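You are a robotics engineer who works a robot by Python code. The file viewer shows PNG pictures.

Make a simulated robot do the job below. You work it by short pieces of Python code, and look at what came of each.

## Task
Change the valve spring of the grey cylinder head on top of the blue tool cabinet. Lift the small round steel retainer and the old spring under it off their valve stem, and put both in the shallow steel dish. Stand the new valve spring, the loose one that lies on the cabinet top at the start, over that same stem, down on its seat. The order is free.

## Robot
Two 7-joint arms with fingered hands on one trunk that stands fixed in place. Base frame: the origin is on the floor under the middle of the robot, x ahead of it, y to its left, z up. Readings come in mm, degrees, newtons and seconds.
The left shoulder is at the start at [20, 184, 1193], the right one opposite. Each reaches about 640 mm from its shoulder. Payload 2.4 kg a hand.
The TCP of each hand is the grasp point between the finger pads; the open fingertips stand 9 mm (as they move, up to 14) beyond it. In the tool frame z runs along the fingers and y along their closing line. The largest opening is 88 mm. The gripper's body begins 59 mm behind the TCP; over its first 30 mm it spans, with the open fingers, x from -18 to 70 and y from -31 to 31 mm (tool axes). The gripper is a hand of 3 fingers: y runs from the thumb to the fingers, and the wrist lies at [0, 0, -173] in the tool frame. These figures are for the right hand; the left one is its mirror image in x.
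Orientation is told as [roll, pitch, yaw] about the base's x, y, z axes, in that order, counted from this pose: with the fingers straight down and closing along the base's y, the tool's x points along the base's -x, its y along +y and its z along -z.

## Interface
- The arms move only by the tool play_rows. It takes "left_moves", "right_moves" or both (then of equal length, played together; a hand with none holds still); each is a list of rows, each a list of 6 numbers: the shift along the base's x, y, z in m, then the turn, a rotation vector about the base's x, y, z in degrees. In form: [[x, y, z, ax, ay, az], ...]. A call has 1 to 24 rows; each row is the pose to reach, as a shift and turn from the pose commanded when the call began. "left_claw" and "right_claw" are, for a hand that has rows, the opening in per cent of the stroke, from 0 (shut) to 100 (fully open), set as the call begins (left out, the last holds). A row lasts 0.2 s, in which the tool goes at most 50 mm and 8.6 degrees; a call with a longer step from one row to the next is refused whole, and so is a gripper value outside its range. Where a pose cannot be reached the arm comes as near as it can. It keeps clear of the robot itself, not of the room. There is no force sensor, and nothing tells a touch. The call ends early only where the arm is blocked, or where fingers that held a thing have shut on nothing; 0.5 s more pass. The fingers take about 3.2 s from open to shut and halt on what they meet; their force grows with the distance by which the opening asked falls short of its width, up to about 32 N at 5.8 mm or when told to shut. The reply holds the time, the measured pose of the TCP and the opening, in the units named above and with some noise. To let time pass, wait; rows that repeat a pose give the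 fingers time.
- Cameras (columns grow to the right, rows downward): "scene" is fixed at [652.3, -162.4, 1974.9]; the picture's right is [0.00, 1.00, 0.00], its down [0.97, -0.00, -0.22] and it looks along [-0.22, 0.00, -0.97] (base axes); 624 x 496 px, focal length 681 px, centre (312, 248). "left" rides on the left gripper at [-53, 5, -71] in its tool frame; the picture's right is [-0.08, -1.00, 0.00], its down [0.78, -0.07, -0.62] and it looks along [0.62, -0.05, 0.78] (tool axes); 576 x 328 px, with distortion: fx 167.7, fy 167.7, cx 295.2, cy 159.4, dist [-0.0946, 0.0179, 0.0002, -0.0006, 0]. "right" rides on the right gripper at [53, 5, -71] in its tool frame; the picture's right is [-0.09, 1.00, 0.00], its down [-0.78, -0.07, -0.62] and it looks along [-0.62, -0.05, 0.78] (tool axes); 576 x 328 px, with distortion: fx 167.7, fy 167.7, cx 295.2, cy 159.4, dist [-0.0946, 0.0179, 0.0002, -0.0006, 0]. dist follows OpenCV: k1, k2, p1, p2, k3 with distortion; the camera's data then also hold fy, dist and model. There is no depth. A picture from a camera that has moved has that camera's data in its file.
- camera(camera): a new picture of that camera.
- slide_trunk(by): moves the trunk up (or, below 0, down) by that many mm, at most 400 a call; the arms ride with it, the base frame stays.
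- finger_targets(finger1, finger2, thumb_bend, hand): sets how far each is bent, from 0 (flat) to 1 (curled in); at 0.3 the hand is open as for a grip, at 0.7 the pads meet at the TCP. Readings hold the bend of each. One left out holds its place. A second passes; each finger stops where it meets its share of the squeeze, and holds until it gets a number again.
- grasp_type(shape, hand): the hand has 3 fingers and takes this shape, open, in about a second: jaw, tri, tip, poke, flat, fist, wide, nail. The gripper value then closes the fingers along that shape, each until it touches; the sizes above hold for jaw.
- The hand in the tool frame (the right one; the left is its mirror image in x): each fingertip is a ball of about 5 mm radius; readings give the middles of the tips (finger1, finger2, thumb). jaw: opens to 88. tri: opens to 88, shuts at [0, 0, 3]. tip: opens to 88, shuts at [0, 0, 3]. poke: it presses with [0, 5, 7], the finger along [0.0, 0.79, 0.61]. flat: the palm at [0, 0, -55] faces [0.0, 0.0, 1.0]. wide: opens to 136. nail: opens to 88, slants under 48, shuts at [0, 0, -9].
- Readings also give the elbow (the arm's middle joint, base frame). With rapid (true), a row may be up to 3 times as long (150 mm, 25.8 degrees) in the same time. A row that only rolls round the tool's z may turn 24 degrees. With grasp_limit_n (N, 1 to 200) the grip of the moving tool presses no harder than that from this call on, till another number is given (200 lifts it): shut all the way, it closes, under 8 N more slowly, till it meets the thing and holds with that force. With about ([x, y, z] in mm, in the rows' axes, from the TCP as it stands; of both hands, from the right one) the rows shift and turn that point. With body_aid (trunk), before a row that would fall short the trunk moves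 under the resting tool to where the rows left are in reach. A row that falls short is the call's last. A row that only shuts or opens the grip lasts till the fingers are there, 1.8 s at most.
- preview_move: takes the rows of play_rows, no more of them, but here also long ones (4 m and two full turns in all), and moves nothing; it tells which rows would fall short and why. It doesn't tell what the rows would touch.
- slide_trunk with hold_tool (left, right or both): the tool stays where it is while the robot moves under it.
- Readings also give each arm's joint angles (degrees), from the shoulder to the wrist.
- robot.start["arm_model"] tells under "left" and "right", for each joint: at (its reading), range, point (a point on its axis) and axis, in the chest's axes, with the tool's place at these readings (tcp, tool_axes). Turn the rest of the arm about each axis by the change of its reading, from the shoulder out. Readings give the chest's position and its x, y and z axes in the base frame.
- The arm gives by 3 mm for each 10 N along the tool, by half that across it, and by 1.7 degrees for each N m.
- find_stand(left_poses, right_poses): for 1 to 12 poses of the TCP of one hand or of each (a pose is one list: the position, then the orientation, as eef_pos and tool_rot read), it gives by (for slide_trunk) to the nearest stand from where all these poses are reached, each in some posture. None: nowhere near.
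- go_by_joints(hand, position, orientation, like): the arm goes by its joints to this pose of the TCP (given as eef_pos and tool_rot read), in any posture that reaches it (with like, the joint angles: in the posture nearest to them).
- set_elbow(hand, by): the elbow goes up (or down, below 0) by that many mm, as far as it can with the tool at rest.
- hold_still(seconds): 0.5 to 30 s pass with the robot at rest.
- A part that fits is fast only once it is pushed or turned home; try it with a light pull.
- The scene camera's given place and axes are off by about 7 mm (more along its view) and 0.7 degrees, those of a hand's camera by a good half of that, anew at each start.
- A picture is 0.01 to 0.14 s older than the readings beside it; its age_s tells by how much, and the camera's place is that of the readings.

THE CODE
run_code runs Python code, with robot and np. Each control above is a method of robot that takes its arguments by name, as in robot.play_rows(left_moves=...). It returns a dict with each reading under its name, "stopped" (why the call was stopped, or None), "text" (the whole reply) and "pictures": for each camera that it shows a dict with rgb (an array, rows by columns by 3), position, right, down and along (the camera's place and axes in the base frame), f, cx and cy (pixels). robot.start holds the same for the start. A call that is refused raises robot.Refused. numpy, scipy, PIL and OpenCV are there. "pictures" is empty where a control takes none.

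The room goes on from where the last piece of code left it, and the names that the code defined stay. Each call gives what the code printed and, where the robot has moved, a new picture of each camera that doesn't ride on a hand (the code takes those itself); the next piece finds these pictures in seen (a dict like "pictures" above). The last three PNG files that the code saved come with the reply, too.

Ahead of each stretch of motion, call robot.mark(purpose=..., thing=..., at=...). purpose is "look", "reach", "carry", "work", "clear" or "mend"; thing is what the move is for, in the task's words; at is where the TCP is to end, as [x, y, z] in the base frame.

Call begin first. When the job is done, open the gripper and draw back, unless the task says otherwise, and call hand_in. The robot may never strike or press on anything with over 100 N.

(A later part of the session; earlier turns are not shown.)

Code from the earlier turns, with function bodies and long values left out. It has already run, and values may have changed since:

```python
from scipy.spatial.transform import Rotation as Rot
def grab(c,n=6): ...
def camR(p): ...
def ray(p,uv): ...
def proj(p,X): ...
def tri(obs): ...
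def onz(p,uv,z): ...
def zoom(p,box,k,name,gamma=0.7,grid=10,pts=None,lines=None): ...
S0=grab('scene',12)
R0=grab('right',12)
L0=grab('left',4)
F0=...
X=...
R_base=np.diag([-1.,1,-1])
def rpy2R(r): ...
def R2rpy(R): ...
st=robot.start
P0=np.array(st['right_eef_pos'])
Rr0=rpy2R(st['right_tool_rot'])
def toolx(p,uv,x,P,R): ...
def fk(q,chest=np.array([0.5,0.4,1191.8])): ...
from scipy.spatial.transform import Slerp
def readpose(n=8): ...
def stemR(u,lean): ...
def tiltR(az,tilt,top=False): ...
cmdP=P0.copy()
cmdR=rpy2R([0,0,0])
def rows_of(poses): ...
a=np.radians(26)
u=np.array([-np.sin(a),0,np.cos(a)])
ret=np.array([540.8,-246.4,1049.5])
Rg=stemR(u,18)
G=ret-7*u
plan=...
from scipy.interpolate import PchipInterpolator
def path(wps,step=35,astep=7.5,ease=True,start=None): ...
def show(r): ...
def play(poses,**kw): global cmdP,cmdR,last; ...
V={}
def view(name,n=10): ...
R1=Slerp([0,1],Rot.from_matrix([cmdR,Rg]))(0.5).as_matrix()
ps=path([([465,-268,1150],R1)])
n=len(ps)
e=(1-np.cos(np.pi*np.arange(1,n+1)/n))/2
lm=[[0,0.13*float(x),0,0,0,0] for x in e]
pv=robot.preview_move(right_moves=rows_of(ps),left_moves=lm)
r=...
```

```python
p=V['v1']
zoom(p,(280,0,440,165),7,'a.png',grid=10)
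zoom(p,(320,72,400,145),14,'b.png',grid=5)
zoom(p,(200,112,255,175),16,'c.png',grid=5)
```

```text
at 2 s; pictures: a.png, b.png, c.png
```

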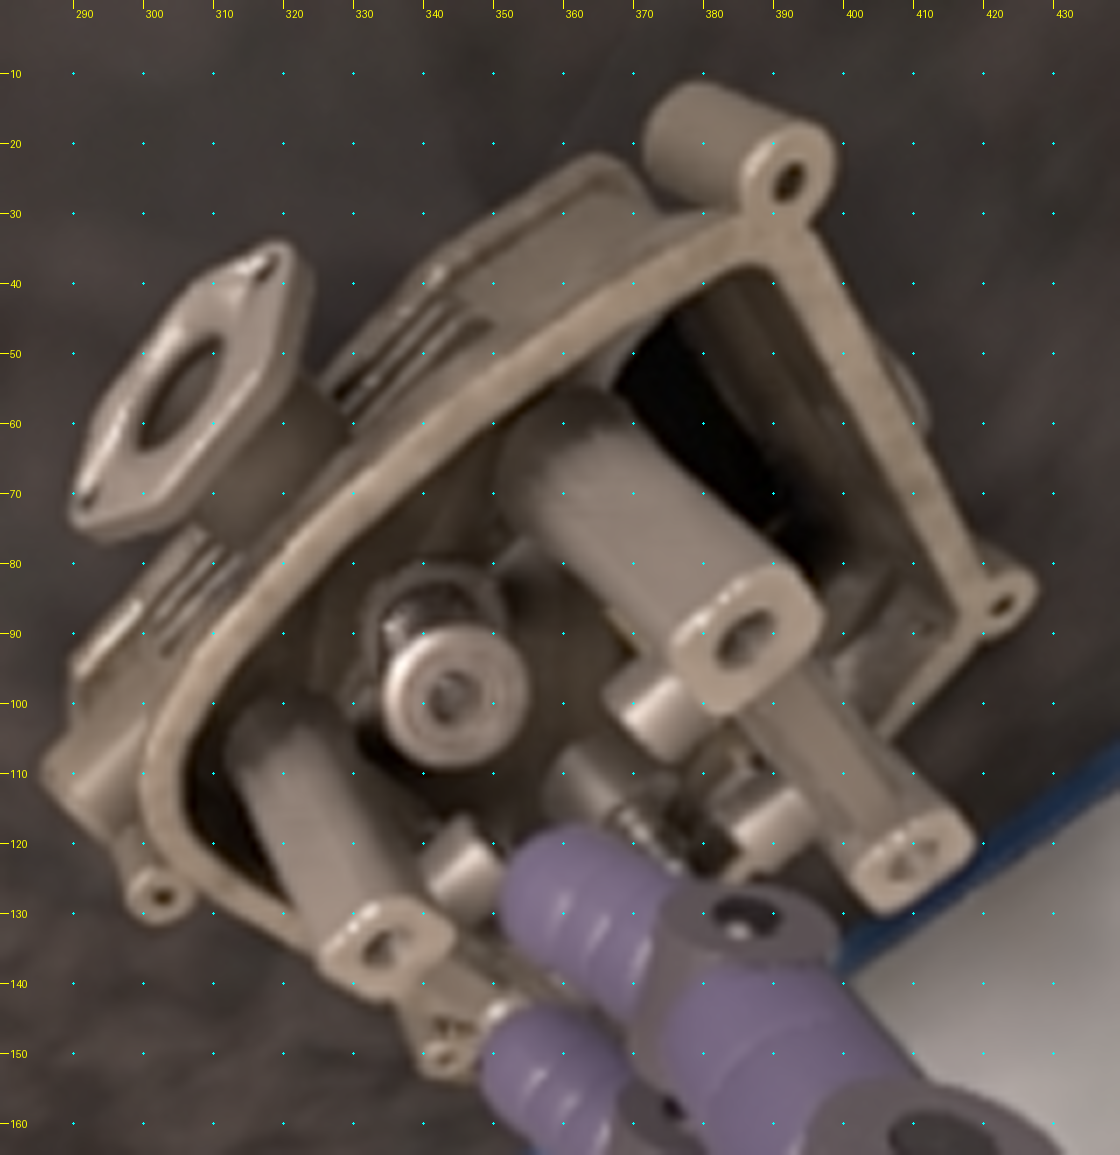

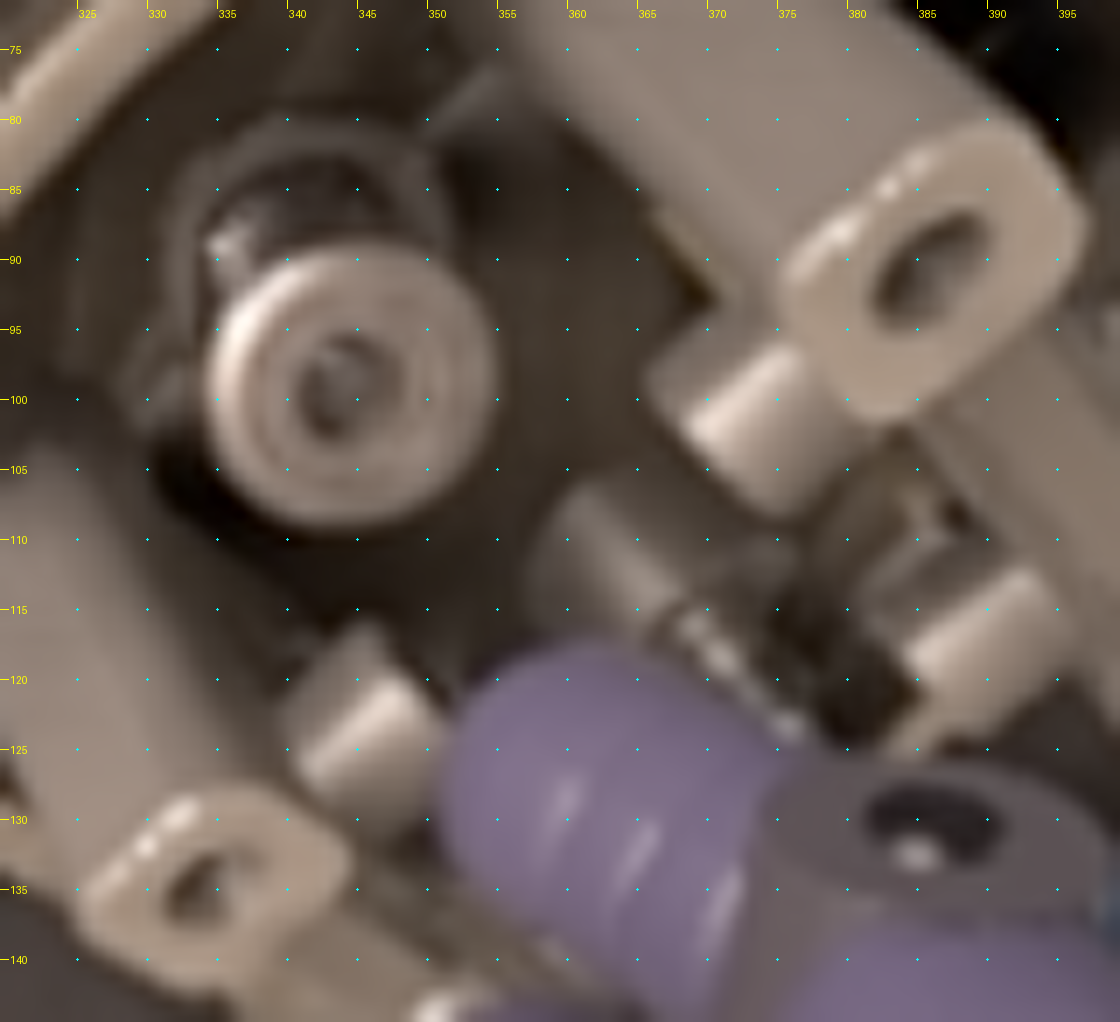

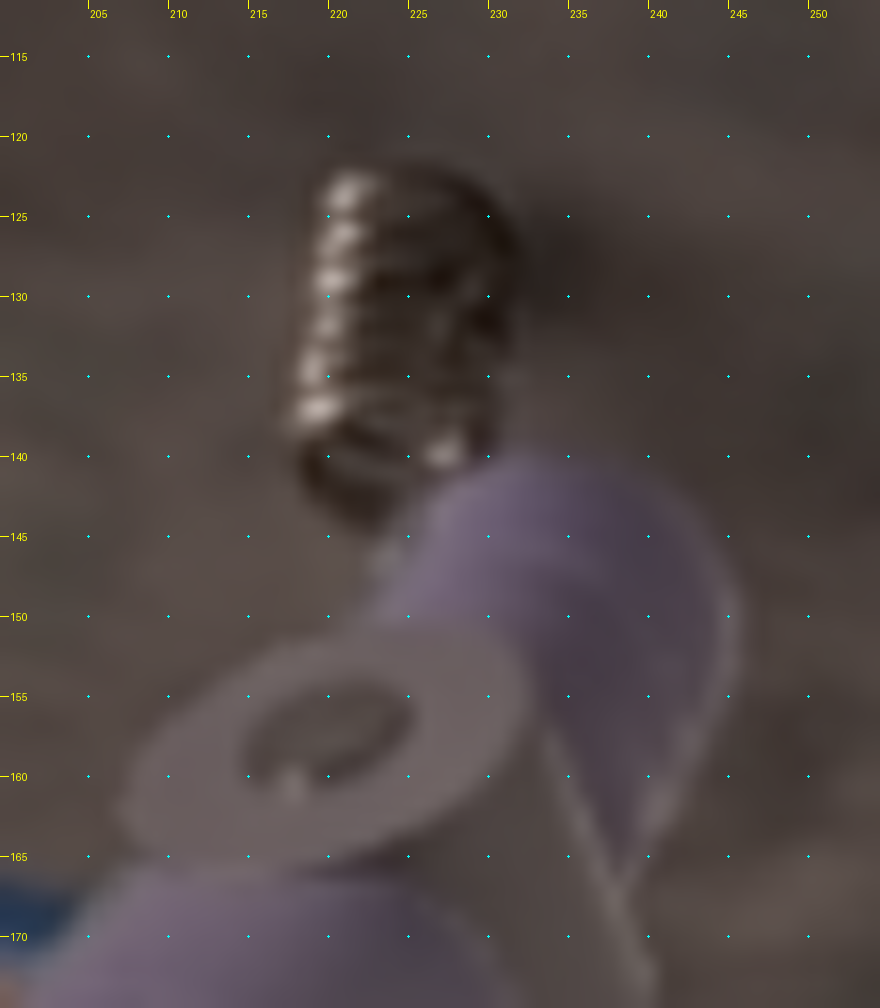

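```python
from scipy.optimize import least_squares
OB={'S':{k:v[0] for k,v in F0.items() if not k.startswith('cab')},'v0':{k:v[1] for k,v in F0.items() if not k.startswith('cab')},
'v1':{'ret':(344.7,99.2),'pNL':(386.1,90.9),'pNR':(334.6,134.9),'pFL':(409.9,122.2),'eNL':(392.3,25.2),'eFL':(422.8,85.7),'eNR':(302.4,127.4),'eFR1':(342.8,150.7),'sprtop':(224.3,139.8),'sprbot':(225.6,127),'seat':(341.6,90)}}
OB['S']['seat']=(253.8,336.7);OB['v0']['seat']=(330.7,183.7)
OB['S']['bL']=(263.3,346.3);OB['v1']['bL']=(370.3,103.4)
OB['S']['bR']=(239.5,346.3);OB['v1']['bR']=(348.7,120.3)
OB['v0']['port']=(329.9,161.6);OB['v1']['port']=(305.3,55.7)
TB={'v1':{0:(362,128.2),1:(357.5,152.3),2:(234,151.2)}}
SIG={'sprtop':1.0,'sprbot':1.0,'seat':0.8,'bL':1,'bR':1,'stem2':1}
def corr(p,c):
    q=dict(p);R=camR(p);q['position']=p['position']+R@c[:3]
    R2=R@Rot.from_rotvec(c[3:6],degrees=True).as_matrix();q['right'],q['down'],q['along']=R2.T
    q['cx']=p['cx']-0.5;q['cy']=p['cy']-0.5
    return q
def bundle(verbose=True):
    global C,X,hc,sc
    names=sorted({k for o in OB.values() for k in o if sum(k in oo for oo in OB.values())>1})
    vs=[v for v in OB if v!='S']
    raw=lambda v:S0 if v=='S' else V[v]
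    X0=np.array([tri([(raw(v),o[k]) for v,o in OB.items() if k in o])[0] for k in names])
    n0=12+6*len(vs)
    def cams(x):
        c={'S':corr(S0,x[6:12])}
        for i,v in enumerate(vs): c[v]=corr(V[v],x[:6]+x[12+6*i:18+6*i])
        return c
    def res(x,rep=False):
        c=cams(x);XX=dict(zip(names,x[n0:].reshape(-1,3)));r=[]
        for v,o in OB.items():
            for k,uv in o.items():
                if k in XX:
                    e=proj(c[v],XX[k])[0]-uv;r+=list(e/SIG.get(k,0.3))
                    if rep and np.abs(e).max()>0.5: print(' res',v,k,e.round(2))
        for v,o in TB.items():
            for i,uv in o.items():
                e=proj(corr(V[v],x[:6]),V[v]['P']+V[v]['R']@V[v]['tips'][i])[0]-uv;r+=list(e/1.5)
                if rep: print(' tip',v,i,e.round(2))
        r+=list(x[:3]/2.5)+list(x[3:6]/0.3)+list(x[6:9]/[5,5,8])+list(x[9:12]/0.5)
        for i in range(len(vs)): r+=list(x[12+6*i:15+6*i]/0.3)+list(x[15+6*i:18+6*i]/0.08)
        z=[XX[k][2] for k in ['pNR','pNL','pFR','pFL']];r+=list((z-np.mean(z))/0.3)
        return np.array(r)
    s=least_squares(res,np.r_[np.zeros(n0),X0.ravel()],loss='soft_l1',f_scale=2)
    C=cams(s.x);X=dict(zip(names,s.x[n0:].reshape(-1,3)));hc=s.x[:6];sc=s.x[6:12]
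    sd=np.sqrt(np.diag(np.linalg.inv(s.jac.T@s.jac)))
    if verbose:
        res(s.x,True);print('cost',s.cost,'hand',hc.round(2),sd[:6].round(2),'scene',sc.round(2))
        for i,k in enumerate(names): print(k,X[k].round(1),sd[n0+3*i:n0+3*i+3].round(1))
bundle()
for v in V:
    p=V[v];print(p['R'].T@(p['position']-p['P']),(p['R'].T@camR(p)).round(4))
p=C['v1']
for n,uv,x in [('th dist',(220,157.5),7),('th mid',(188,193.5),8.5),('f1 dist',(386,130.3),14),('f1 mid',(414,163),15)]:
    print(n,toolx(p,uv,x,p['P'],p['R']).round(1))
p=C['v0']
for n,uv,x in [('th dist',(200,158),7),('th mid',(197,188.5),8.5),('th base',(224,280),0),('f1 dist',(402.7,130.3),14),('f1 mid',(412,162.3),15),('f1 base',(386,268),9)]:
    print(n,toolx(p,uv,x,P0,Rr0).round(1))
```

```text
res S sprtop [0.96 0.56]
 res v0 sprtop [-0.78 -0.37]
 res v1 sprtop [-0.47  0.57]
 tip v1 0 [-0.55  0.41]
 tip v1 1 [0.37 1.52]
 tip v1 2 [-0.08 -0.94]
cost 9.680524112186525 hand [-0.9   4.13  0.21  0.   -0.09  0.13] [0.63 0.59 1.09 0.15 0.17 0.22] scene [-4.2   1.38 -4.81 -0.39 -0.15 -0.29]
bL [ 585.3 -233.2 1048.6] [2.  1.3 2.5]
bR [ 585.2 -266.4 1046.3] [1.9 1.4 2.6]
eFL [ 664.1 -165.1 1018.1] [2.1 1.3 1.9]
eFR1 [ 670.3 -327.  1017.5] [1.9 1.3 1.9]
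eFR2 [ 692.3 -305.6 1018.9] [2.1 1.3 2.2]
eNL [ 547.9 -164.4 1018.4] [1.6 1.1 1.9]
eNR [ 560.  -324.9 1018. ] [1.4 1.1 1.8]
pFL [ 647.6 -211.9 1065.9] [1.9 1.1 1.5]
pFR [ 648.2 -286.6 1066. ] [1.8 1.1 1.5]
pNL [ 567.7 -212.1 1066.1] [1.5 0.9 1.5]
pNR [ 567.7 -286.7 1065.9] [1.4 0.9 1.5]
port [ 506.4 -249.6  988.6] [1.5 0.9 2.6]
ret [ 549.6 -249.2 1050.1] [1.4 0.9 1.6]
seat [ 568.9 -249.4 1009.9] [1.8 1.2 2.5]
sprbot [ 477.8 -424.6  963.1] [1.5 2.1 3.5]
sprtop [ 476.9 -422.  1000.2] [1.5 2.1 3.1]
stem2 [ 664.2 -249.1 1046.2] [2.3 1.7 3.9]
[ 53.3760002    5.1        -71.09326693] [[-8.670e-02 -7.818e-01 -6.175e-01]
 [ 9.962e-01 -6.830e-02 -5.330e-02]
 [-5.000e-04 -6.198e-01  7.848e-01]]
[ 54.34963054   4.46550915 -69.80706904] [[-0.0835 -0.7807 -0.6193]
 [ 0.9965 -0.0644 -0.0531]
 [ 0.0016 -0.6215  0.7834]]
th dist [  7.  -35.5 -11.7]
th mid [  8.5 -39.2 -34.4]
f1 dist [14.  39.5 -9.8]
f1 mid [ 15.   38.6 -32.9]
th dist [  7.  -44.9 -12.7]
th mid [  8.5 -35.5 -33.8]
th base [  0.  -19.8 -60.3]
f1 dist [ 14.   46.  -13.4]
f1 mid [ 15.   37.7 -34.7]
f1 base [  9.   20.  -61.5]
at 2 s; pictures: none, as the robot has not moved
```

```python
for i in range(5):
    q=robot.camera(camera='right')['pictures']['right'];print(q['position'],q['along'],q['age_s'])
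print(V['v1']['position'],V['v1']['P'],cmdP,cmdR.T@(V['v1']['position']-cmdP),(cmdR.T@camR(V['v1'])).round(4))
Pl=np.array(st['left_eef_pos']);Rl=rpy2R(st['left_tool_rot']);print(Rl.T@(L0['position']-Pl),(Rl.T@camR(L0)).round(4))
print(fk(np.array(last['right_joint angles']),np.array(last['chest position']))[0])
print(last['text'])
```

```text
[ 412.9 -221.1 1204.7] [ 0.5932 -0.5295 -0.6064] 0.027
[ 412.9 -221.1 1204.7] [ 0.5932 -0.5295 -0.6064] 0.027
[ 412.9 -221.1 1204.7] [ 0.5932 -0.5295 -0.6064] 0.027
[ 412.9 -221.1 1204.7] [ 0.5932 -0.5295 -0.6064] 0.027
[ 412.9 -221.1 1204.7] [ 0.5932 -0.5295 -0.6064] 0.027
[ 412.9 -221.1 1204.7] [ 465.4 -267.5 1150.5] [ 465. -268. 1150.] [ 54.34712831   5.26807518 -70.17654187] [[-0.0894 -0.7799 -0.6195]
 [ 0.996  -0.0711 -0.0542]
 [-0.0018 -0.6219  0.7831]]
[-52.4          3.92495972 -71.5932587 ] [[-0.0855  0.7795  0.6206]
 [-0.9963 -0.0663 -0.0541]
 [-0.001  -0.6229  0.7823]]
[ 465.13088249 -266.81530458 1150.90014027]
time_s: 2.1
left_eef_pos: [325.9, 107.5, 1281.3]
left_tool_rot: [0.1, 0.0, 0.0]
left_grip_width: 87.4
left_shape: jaw
left_bend: [0.3, 0.3, 0.3]
left_fingertips: [[-8.2, 48.5, 3.4], [8.2, 48.6, 2.1], [-0.1, -49.9, 3.6]]
left_joint angles: [140.1, 20.8, 72.8, 69.0, 132.9, 108.9, -41.7]
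left_elbow: [175.4, 245.3, 1367.1]
right_eef_pos: [465.4, -267.5, 1150.5]
right_tool_rot: [9.9, -14.1, -47.7]
right_grip_width: 55.1
right_shape: jaw
right_bend: [0.44, 0.44, 0.46]
right_fingertips: [[7.6, 34.1, 4.3], [-8.3, 34.3, 3.7], [0.7, -35.1, 2.9]]
right_joint angles: [131.6, -7.9, -35.7, 62.8, 36.3, -62.4, -72.6]
right_elbow: [212.9, -166.3, 1338.1]
left joints allow a turn about the tool's z of: [130.0, -230.0]
right joints allow a turn about the tool's z of: [250.0, -140.0]
trunk travel left (down, up): [-406.0, 424.0]
chest position: [0.1, 0.2, 1193.7]
chest axes: [[1.0, 0.0, -0.0002], [0.0, 1.0, 0.0], [0.0002, 0.0, 1.0]]
at 2 s; pictures: none, as the robot has not moved
```

```python
cn=np.array([53.3,4.7,-71.0]);Rn=Rot.from_matrix(np.array([[-0.0855,-0.780,-0.6195],[0.9963,-0.067,-0.0535],[0,-0.622,0.783]])).as_matrix()
def fuse(p,cP,cR):
    Rc=camR(p)@Rn.T
    R=Rot.from_matrix([Rc,p['R'],cR]).mean(weights=[1,1,0.5]).as_matrix()
    Pc=p['position']-R@cn
    P=(Pc+p['P']+0.5*cP)/2.5
    print('fuse',(Pc-P).round(1),(p['P']-P).round(1),(cP-P).round(1))
    p['P'],p['R']=P,R;p['position']=P+R@cn;p['right'],p['down'],p['along']=(R@Rn).T
fuse(V['v0'],np.array([267.4,-321.3,1259.6]),rpy2R([0,0,0]));fuse(V['v1'],cmdP,cmdR)
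def view(name,n=10):
    p=grab('right',n);p['tips']=np.array(last['right_fingertips']);p['P']=np.array(last['right_eef_pos']);p['R']=rpy2R(last['right_tool_rot']);fuse(p,cmdP,cmdR);V[name]=p;return p
bundle()
print('rim',onz(C['S'],(252,305.8),1018.2),onz(C['S'],(252,311.3),1018.2),'post',onz(C['S'],(270.7,332),1066),onz(C['S'],(231,332),1066))
def gripR(u,lean,tau,spin):
    R=stemR(u,0)
    R=R@Rot.from_rotvec([-tau,-lean,0],degrees=True).as_matrix()
    return Rot.from_rotvec(np.array(u)*spin,degrees=True).as_matrix()@R
print(np.abs(gripR(u,18,0,0)-stemR(u,18)).max(),gripR(u,0,8,0)[:,2])
def fingers(w):
    out=[]
    for x,s,rs in [(8,1,(5,6.3,7.5,9)),(-8,1,(5,6.3,7.5,9)),(0,-1,(5.7,7.5,8.7,10))]:
        t=w/2+rs[0]+0.5
        J=np.array([[x,s*t,3.5],[x,s*np.interp(t,[5,18,34,49],[18,28,39.5,46]),-9.5],[x,s*np.interp(t,[5,18,34,49],[30,35,38.6,38]),-32.5],[x,s*20,-61]])
        for i in range(3):
            for k in np.linspace(0,1,8): out.append(np.r_[J[i]*(1-k)+J[i+1]*k,rs[i]*(1-k)+rs[i+1]*k])
    for x in np.linspace(-18,70,10):
        for y in np.linspace(-31,31,7): out.append([x,y,-57,0])
    return np.array(out)
def clear(P,R,w):
    F=fingers(w);Q=P+F[:,:3]@R.T;o={}
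    for k in ['pNL','pNR']:
        d=np.abs(Q[:,:2]-X[k][:2])-7;d=np.linalg.norm(np.maximum(d,0),axis=1)-4
        o[k]=(np.hypot(np.maximum(d,0),np.maximum(Q[:,2]-X[k][2],0))-F[:,3]).min()
    bz=(X['bL'][2]+X['bR'][2])/2
    for k,s in [('bL',1),('bR',-1)]:
        d=np.hypot(Q[:,0]-X[k][0],Q[:,2]-bz)-9.3
        o[k]=(np.hypot(np.maximum(d,0),np.maximum(s*(X[k][1]-Q[:,1]),0))-F[:,3]).min()
    o['rim']=(np.hypot(np.maximum(Q[:,0]-(X['ret'][0]-14.5),0),np.maximum(Q[:,2]-X['eNL'][2],0))-F[:,3]).min()
    return {k:round(float(v),1) for k,v in o.items()}
sh=np.array([20,-184,1192.])
for lean,tau,spin in [(18,0,0),(19,8,0),(19,8,-6),(19,8,-12),(15,8,-6),(10,6,-4),(0,5,0)]:
    R=gripR(u,lean,tau,spin);P=X['ret']-11.5*u-3.5*R[:,2]
    print(lean,tau,spin,clear(P,R,32),round(np.linalg.norm(P-173*R[:,2]-sh),1))
```

```text
fuse [-0.2  0.1  0.1] [ 0.  -0.3  0.1] [ 0.3  0.2 -0.2]
fuse [-0.2  0.4 -0.8] [ 0.3 -0.1  0.7] [-0.1 -0.6  0.2]
 res S sprtop [0.96 0.55]
 res v0 sprtop [-0.78 -0.37]
 res v1 sprtop [-0.47  0.58]
 tip v1 0 [-0.6   0.23]
 tip v1 1 [0.36 1.31]
 tip v1 2 [-0.   -0.85]
cost 8.86350173312902 hand [-1.28  2.51  0.44 -0.03 -0.06  0.12] [0.63 0.58 1.09 0.15 0.17 0.21] scene [-3.94  1.35 -5.36 -0.39 -0.16 -0.31]
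bL [ 585.3 -233.1 1047.8] [2.  1.3 2.5]
bR [ 585.2 -266.3 1045.5] [1.9 1.4 2.6]
eFL [ 664.2 -164.9 1017.4] [2.1 1.3 1.9]
eFR1 [ 670.5 -327.  1016.8] [1.9 1.3 1.9]
eFR2 [ 692.5 -305.6 1018.3] [2.1 1.3 2.2]
eNL [ 547.9 -164.2 1017.5] [1.6 1.1 1.9]
eNR [ 560.  -325.  1017.1] [1.4 1.1 1.8]
pFL [ 647.7 -211.8 1065.1] [1.9 1.1 1.5]
pFR [ 648.3 -286.5 1065.2] [1.8 1.1 1.5]
pNL [ 567.6 -212.  1065.3] [1.5 0.9 1.5]
pNR [ 567.7 -286.7 1065.1] [1.4 0.9 1.5]
port [ 506.4 -249.6  987.5] [1.5 0.9 2.6]
ret [ 549.6 -249.2 1049.3] [1.4 0.9 1.6]
seat [ 568.9 -249.3 1009.1] [1.8 1.2 2.5]
sprbot [ 477.8 -424.8  962.3] [1.5 2.1 3.5]
sprtop [ 476.8 -422.2  999.3] [1.5 2.1 3.1]
stem2 [ 664.3 -249.  1045.5] [2.3 1.7 3.9]
rim [ 526.13105203 -252.66381969 1018.2       ] [ 533.96172767 -252.48614372 1018.2       ] post [ 567.65257341 -222.56785585 1066.        ] [ 567.8437962  -275.65876744 1066.        ]
1.1102230246251565e-16 [ 0.5591929   0.         -0.82903757]
18 0 0 {'pNL': 6.0, 'pNR': 13.9, 'bL': 0.9, 'bR': 5.2, 'rim': 6.1} 461.2
19 8 0 {'pNL': 5.8, 'pNR': 14.4, 'bL': 2.2, 'bR': 6.8, 'rim': 3.5} 440.9
19 8 -6 {'pNL': 8.9, 'pNR': 12.3, 'bL': 4.2, 'bR': 5.4, 'rim': 3.5} 446.3
19 8 -12 {'pNL': 12.2, 'pNR': 10.2, 'bL': 6.6, 'bR': 4.5, 'rim': 3.7} 451.9
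15 8 -6 {'pNL': 10.4, 'pNR': 12.0, 'bL': 4.8, 'bR': 4.9, 'rim': 3.5} 443.7
10 6 -4 {'pNL': 11.1, 'pNR': 12.3, 'bL': 4.4, 'bR': 4.4, 'rim': 4.1} 445.6
0 5 0 {'pNL': 11.9, 'pNR': 12.2, 'bL': 3.7, 'bR': 4.7, 'rim': 4.4} 448.5
at 2 s; pictures: none, as the robot has not moved
```

```python
Rg=gripR(u,19,7,-8);G=X['ret']-11*u-3.5*Rg[:,2]
ps=path([(G+38*u,Rg)],step=25);print(len(ps),[min(clear(P,R,55).values()) for P,R in ps])
pv=robot.preview_move(right_moves=rows_of(ps+[(G,Rg)]));print(pv['text'])
if 'every row is in reach' in pv['text']:
    robot.mark(purpose='reach',thing='old valve spring with its retainer',at=[float(x) for x in G])
    r=play(ps,right_claw=39)
    p=view('v2');zoom(p,(170,0,470,230),4,'a.png',grid=20)
    q=corr(p,hc)
    zoom(p,(240,50,400,190),7,'b.png',grid=10,pts=proj(q,list(X.values())))
```

```text
9 [101.1, 88.6, 76.2, 64.6, 53.9, 44.5, 36.6, 30.6, 26.9]
every row is in reach
right fingertips at the last pose, as now bent (base frame): [[585.0, -246.0, 1056.0], [581.0, -261.0, 1059.0], [525.0, -245.0, 1021.0]]
stopped None
time_s 4.5
right_eef_pos [537.2, -247.6, 1076.3]
right_tool_rot [33.7, -12.8, -106.9]
right_grip_width 34.1
right_bend [0.55, 0.55, 0.54]
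right_fingertips [[8.3, 21.6, 2.6], [-7.7, 22.2, 2.6], [0.5, -23.2, 3.0]]
right_joint angles [109.1, -19.9, -50.9, 53.7, 45.2, -42.0, -4.9]
right_elbow [246.8, -121.9, 1252.4]
chest position [0.2, 0.3, 1193.7]
cmd [ 536.1 -248.  1076.4] [  33.6  -13.  -106.6]
fuse [-0.9  0.4  0.3] [ 1.  -0.1 -0.2] [-0.1 -0.5 -0.1]
at 4 s; pictures: scene, a.png, b.png
```

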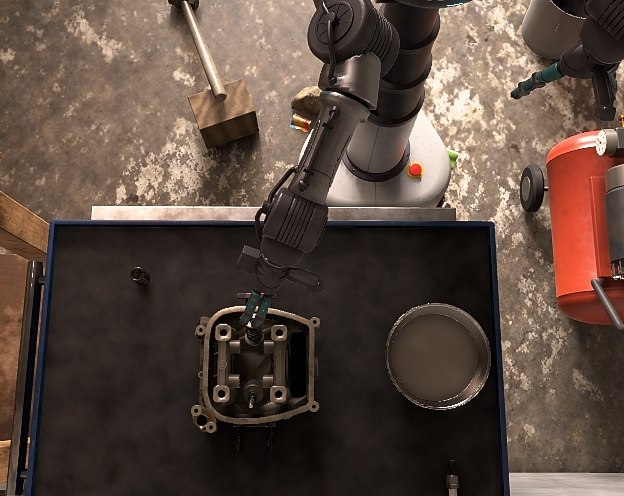

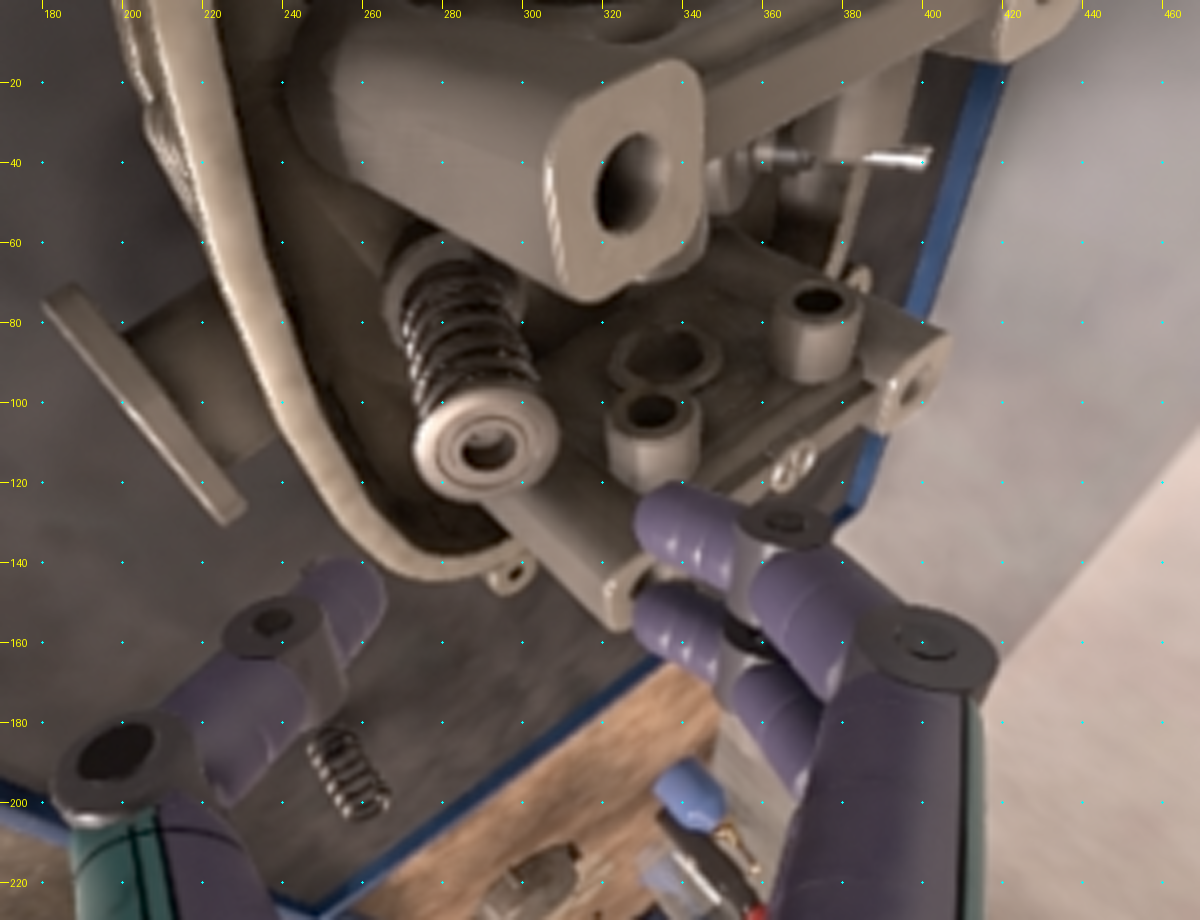

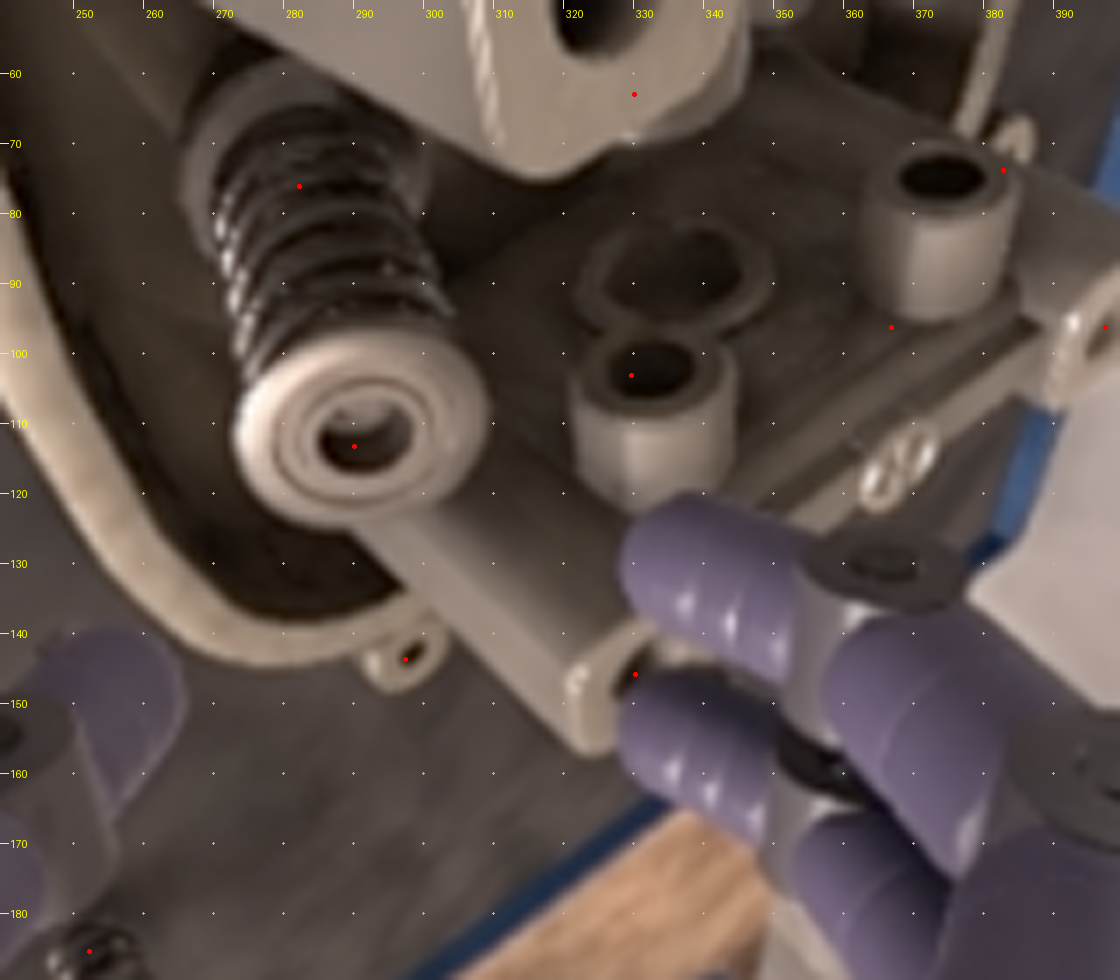

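```python
OB['v2']={'ret':(291.7,111.8),'pNL':(327.7,45.8),'eNR':(298.6,142.8),'bR':(332.7,102.1),'seat':(283,75.6),'stem2':(401,38.8),'sprtop':(261.2,200.6),'sprbot':(252.5,185.2),'pFR':(398.6,95.7)}
TB['v2']={0:(338.5,130.2),1:(337.3,154),2:(255,149.7)}
bundle()
def circ(c,n,r,N=40):
    n=np.array(n,float);n/=np.linalg.norm(n);a=np.cross(n,[0,1,0.]);a/=np.linalg.norm(a);b=np.cross(n,a)
    t=np.linspace(0,2*np.pi,N+1)[:,None];return c+r*(np.cos(t)*a+np.sin(t)*b)
d=X['ret']-X['seat'];print(np.linalg.norm(d),np.degrees(np.arctan2(-d[0],d[2])),d)
uu=d/np.linalg.norm(d)
M=[circ(X['ret'],uu,4.2),circ(X['ret']-1*uu,uu,11.3),circ(X['ret']-3*uu,uu,11.3),circ(X['seat'],uu,10.2),circ(X['seat'],uu,13.5),circ(X['seat']+20*uu,uu,10.2)]
zoom(V['v2'],(255,50,325,135),12,'a.png',lines=[proj(C['v2'],m) for m in M])
zoom(V['v2'],(255,50,325,135),12,'b.png',gamma=0.6)
zoom(V['v2'],(335,20,415,60),14,'c.png',grid=5)
```

```text
res S sprtop [0.97 0.72]
 res v0 sprtop [-0.88 -0.55]
 res v1 bR [0.69 0.25]
 tip v1 0 [-0.32 -0.33]
 tip v1 1 [0.64 0.87]
 tip v1 2 [-0.18 -1.02]
 tip v2 0 [-0.1  -0.24]
 tip v2 1 [0.22 1.01]
 tip v2 2 [-0.22 -1.  ]
cost 12.067036942003678 hand [-1.36  2.54  0.78 -0.12 -0.04  0.25] [0.45 0.44 0.87 0.12 0.14 0.18] scene [-4.58  1.41 -7.61 -0.46 -0.11 -0.2 ]
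bL [ 586.7 -233.5 1047.7] [1.4 1.2 2.2]
bR [ 586.8 -266.6 1046.3] [1.1 1.2 1.5]
eFL [ 666.  -165.2 1017.5] [1.2 1.  1.3]
eFR1 [ 671.9 -327.6 1016.9] [1.  1.1 1.2]
eFR2 [ 694.  -306.3 1018.3] [1.1 1.1 1.6]
eNL [ 549.3 -164.3 1017.2] [0.9 0.8 1.2]
eNR [ 561.3 -325.5 1017. ] [0.6 0.9 1. ]
pFL [ 649.3 -212.2 1065.2] [1.  0.9 0.9]
pFR [ 649.6 -287.2 1065.3] [0.9 0.9 0.8]
pNL [ 569.1 -212.2 1065.3] [0.7 0.7 0.8]
pNR [ 568.8 -287.1 1065.1] [0.7 0.8 0.8]
port [ 507.4 -249.8  987.5] [1.3 0.8 2.3]
ret [ 550.8 -249.5 1048.9] [0.6 0.7 0.8]
seat [ 569.7 -249.7 1008.9] [0.9 1.  1.7]
sprbot [ 478.4 -425.1  962.2] [1.1 1.8 2.3]
sprtop [ 477.7 -422.9  998.1] [1.1 1.8 2. ]
stem2 [ 665.7 -249.8 1044.3] [1.5 1.2 1.4]
44.3013856450653 25.279108751892746 [-18.91771179   0.21779891  40.05852611]
at 4 s; pictures: a.png, b.png, c.png
```

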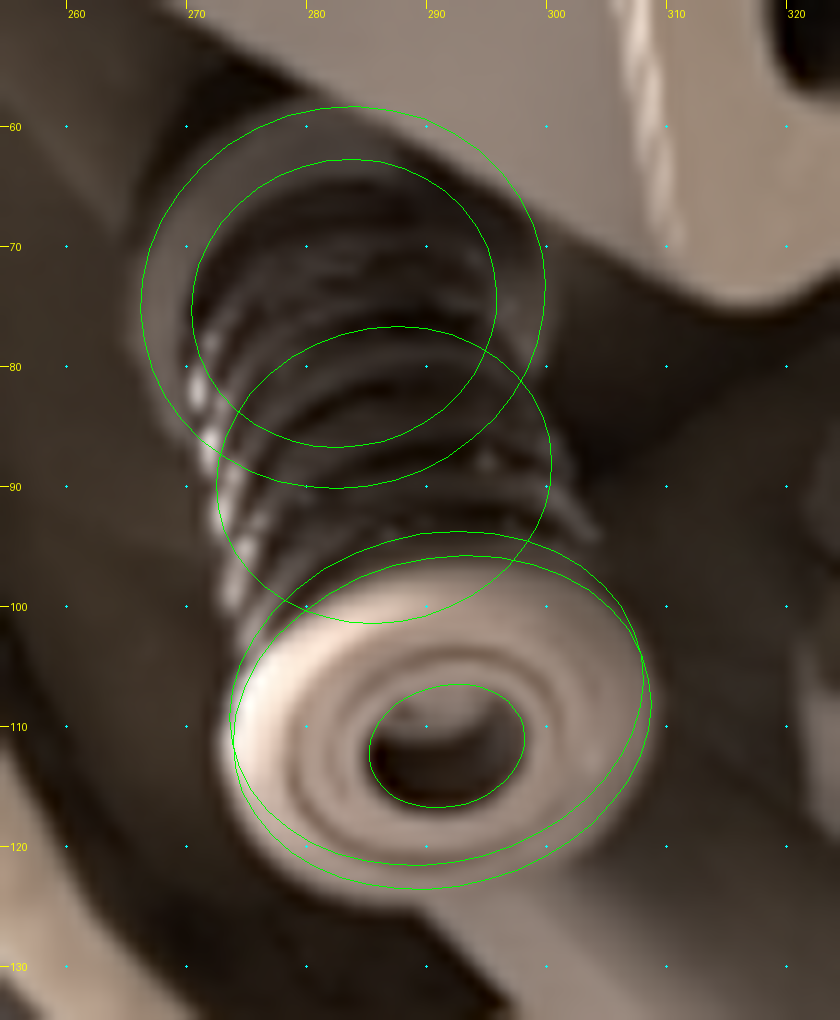

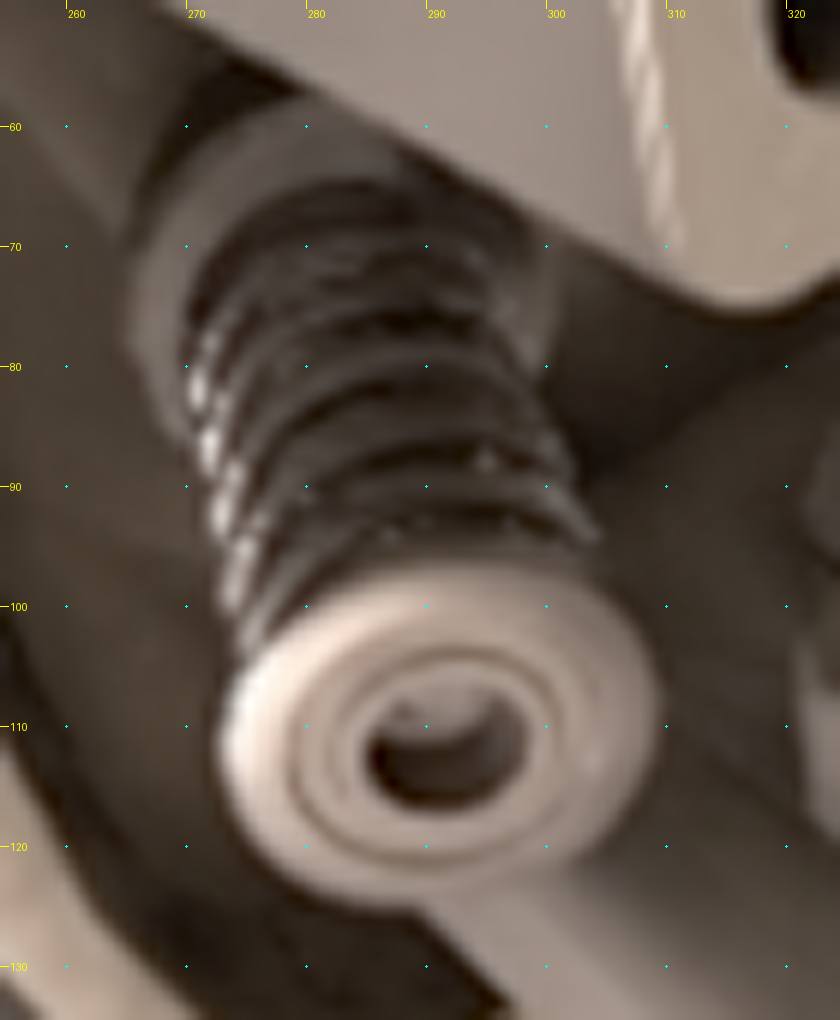

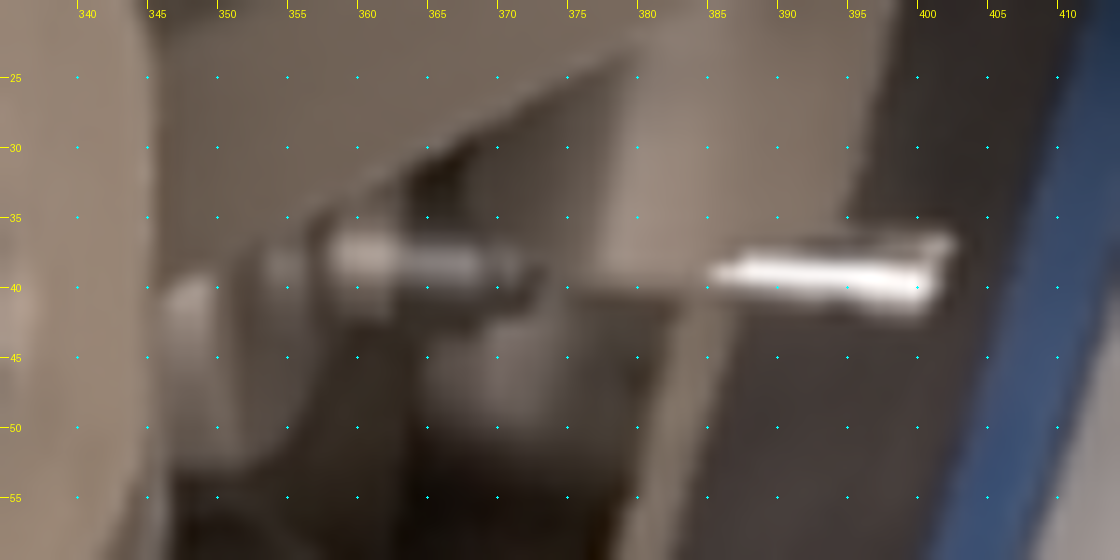

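```python
a=np.radians(25.5);u=np.array([-np.sin(a),0,np.cos(a)])
G=X['ret']-11.7*u-2.8*Rg[:,2]-1.0*Rg[:,1]
print(G,clear(G,Rg,34))
ps=path([(G,Rg)],step=10)
robot.mark(purpose='reach',thing='old valve spring with its retainer',at=[float(x) for x in G])
r=play(ps)
p=view('v3');q=corr(p,hc)
zoom(p,(170,20,470,250),4,'a.png',grid=20,pts=proj(q,list(X.values())))
zoom(p,(230,75,370,190),8,'b.png',grid=10,lines=[proj(q,m) for m in M])
```

```text
[ 553.69773005 -248.4152549  1040.08978979] {'pNL': 9.8, 'pNR': 11.4, 'bL': 4.5, 'bR': 4.3, 'rim': 1.8}
stopped None
time_s 6.1
right_eef_pos [553.6, -250.2, 1039.4]
right_tool_rot [33.7, -12.8, -106.7]
right_grip_width 34.1
right_bend [0.55, 0.55, 0.54]
right_fingertips [[8.3, 21.6, 2.6], [-7.7, 22.2, 2.6], [0.5, -23.2, 3.0]]
right_joint angles [99.4, -14.6, -53.8, 39.4, 42.5, -43.3, 2.7]
right_elbow [254.2, -142.8, 1215.6]
chest position [0.3, 0.1, 1193.7]
cmd [ 553.7 -248.4 1040.1] [  33.6  -13.  -106.6]
fuse [-0.6  0.8 -0. ] [ 0.4 -1.1 -0.2] [0.5 0.6 0.5]
at 6 s; pictures: scene, a.png, b.png
```

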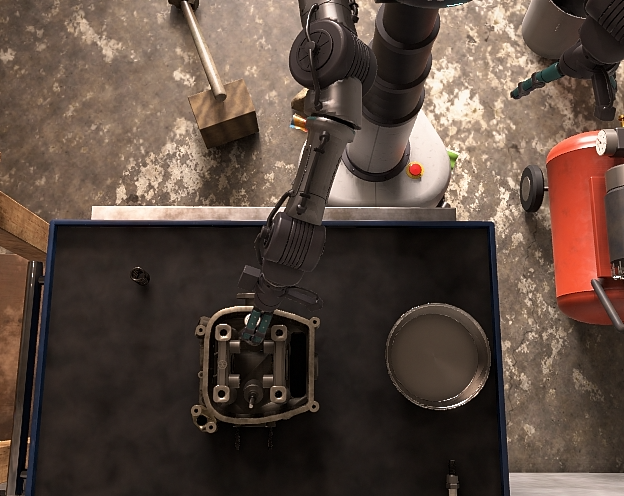

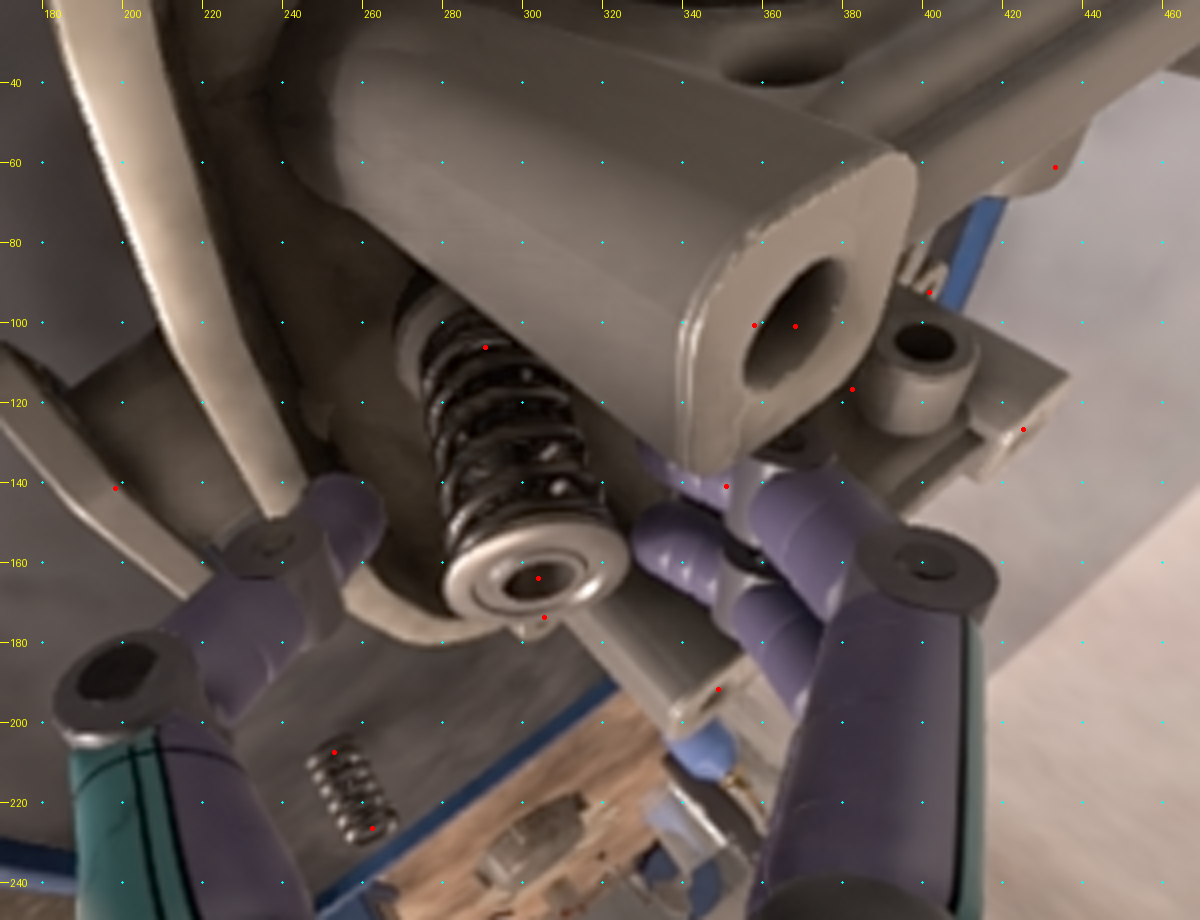

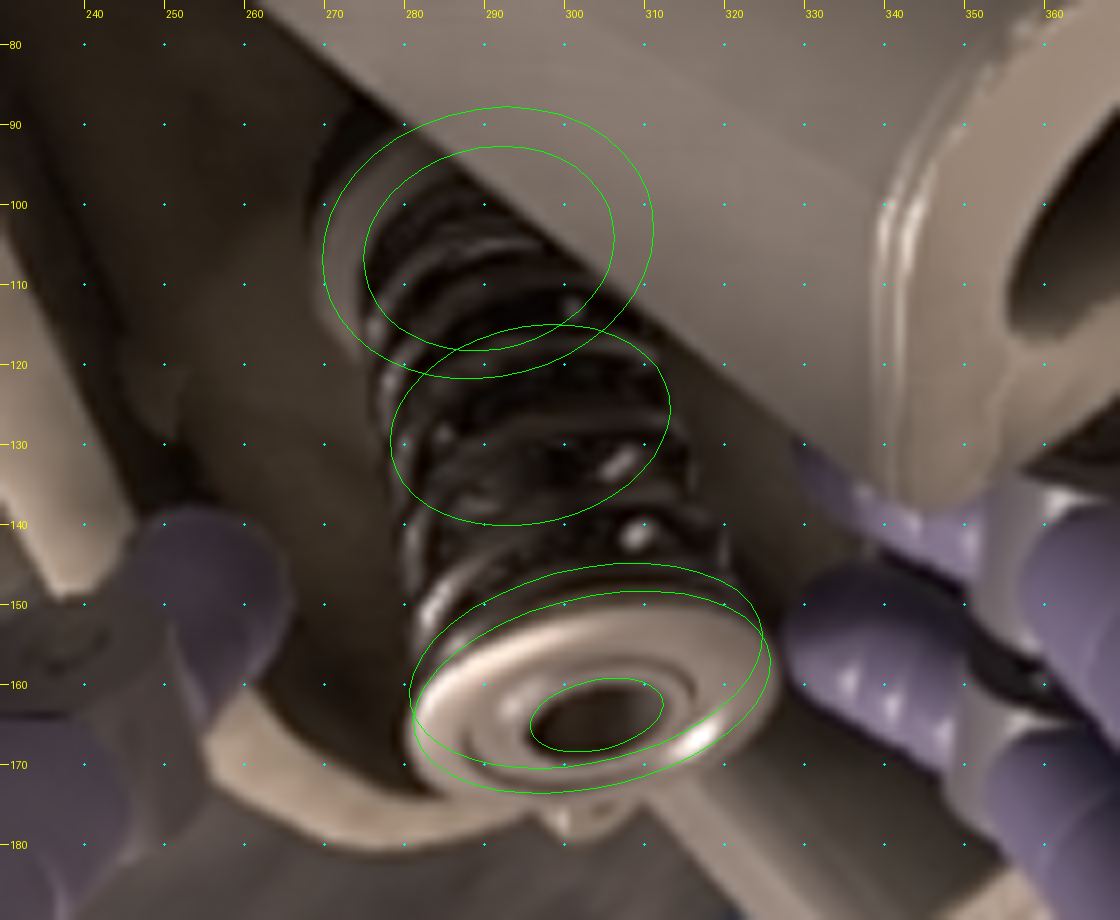

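```python
r=play([(cmdP,cmdR)],right_claw=0,grasp_limit_n=10)
p=view('v4');q=corr(p,hc)
zoom(p,(230,75,370,190),8,'b.png',grid=10,lines=[proj(q,m) for m in M])
```

```text
stopped None
time_s 7.8
right_eef_pos [553.5, -249.9, 1039.5]
right_tool_rot [33.7, -12.8, -106.7]
right_grip_width 16.7
right_bend [0.63, 0.62, 0.64]
right_fingertips [[8.5, 12.4, 3.4], [-7.8, 13.7, 2.6], [0.0, -12.8, 2.5]]
right_joint angles [99.4, -14.7, -53.7, 39.5, 42.6, -43.3, 2.7]
right_elbow [254.2, -142.8, 1215.6]
chest position [0.3, 0.2, 1193.7]
cmd [ 553.7 -248.4 1040.1] [  33.6  -13.  -106.6]
fuse [-0.7  0.9  0. ] [ 0.4 -1.1 -0.2] [0.6 0.4 0.4]
at 8 s; pictures: scene, b.png
```

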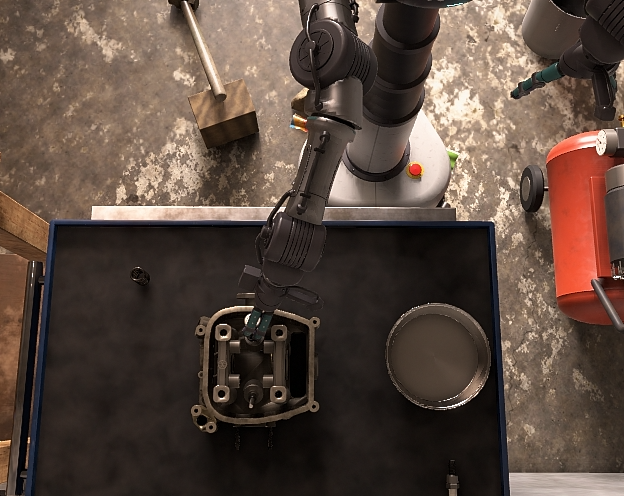

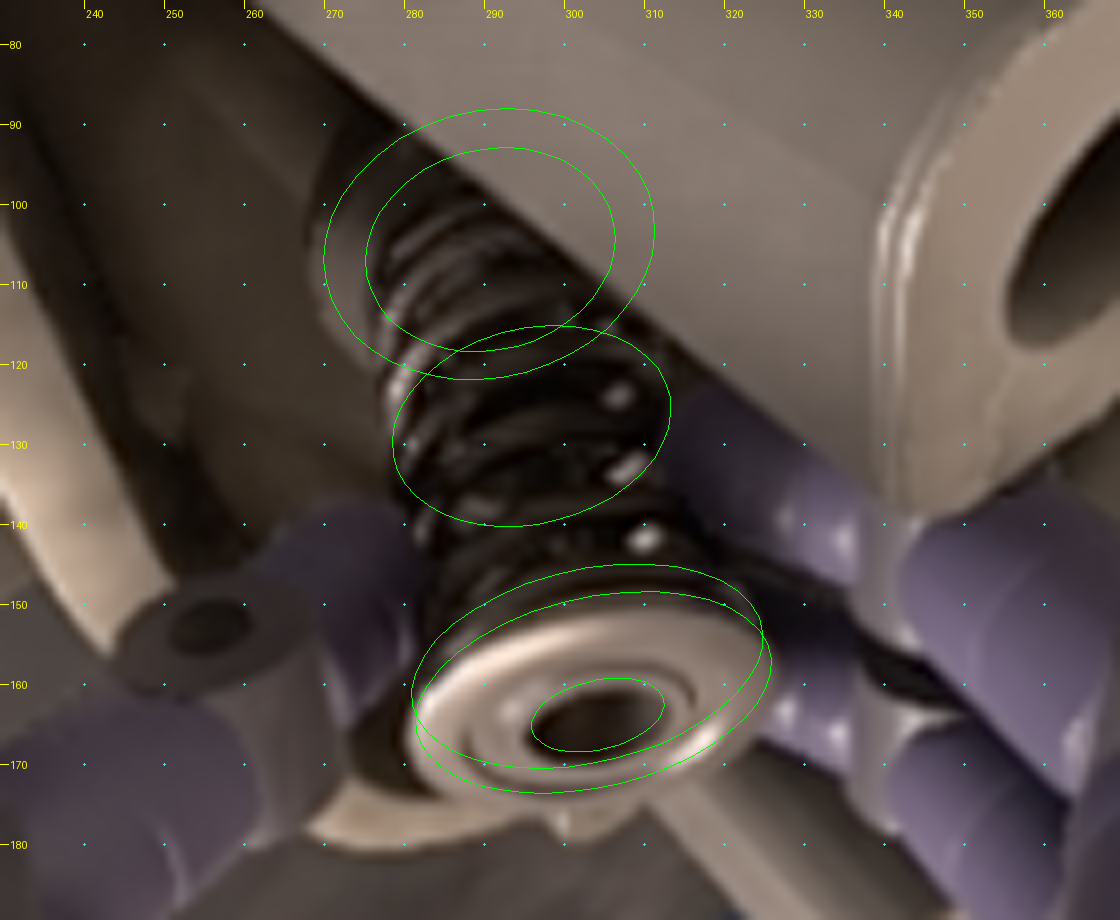

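```python
robot.mark(purpose='carry',thing='old valve spring with its retainer',at=[575.,5.,988.])
ps=path([(G+58*u,Rg)],step=8)
r=play(ps)
p=view('v5');q=corr(p,hc)
zoom(p,(230,30,370,190),7,'b.png',grid=10,lines=[proj(q,m+58*u) for m in M],pts=proj(q,list(X.values())))
zoom(p,(100,0,500,260),3,'a.png',grid=20)
```

```text
stopped None
time_s 10.0
right_eef_pos [528.0, -247.4, 1092.4]
right_tool_rot [33.7, -12.8, -106.7]
right_grip_width 16.7
right_bend [0.63, 0.62, 0.64]
right_fingertips [[8.5, 12.4, 3.4], [-7.8, 13.7, 2.6], [0.0, -12.8, 2.5]]
right_joint angles [114.7, -19.6, -44.8, 57.9, 39.1, -40.6, -4.5]
right_elbow [237.3, -120.5, 1273.3]
chest position [-0.5, -0.9, 1192.3]
cmd [ 528.7 -248.4 1092.4] [  33.6  -13.  -106.6]
fuse [ 0.3  0.4 -0.5] [-0.4  0.   0.3] [ 0.3 -1.   0.4]
at 10 s; pictures: scene, b.png, a.png
```

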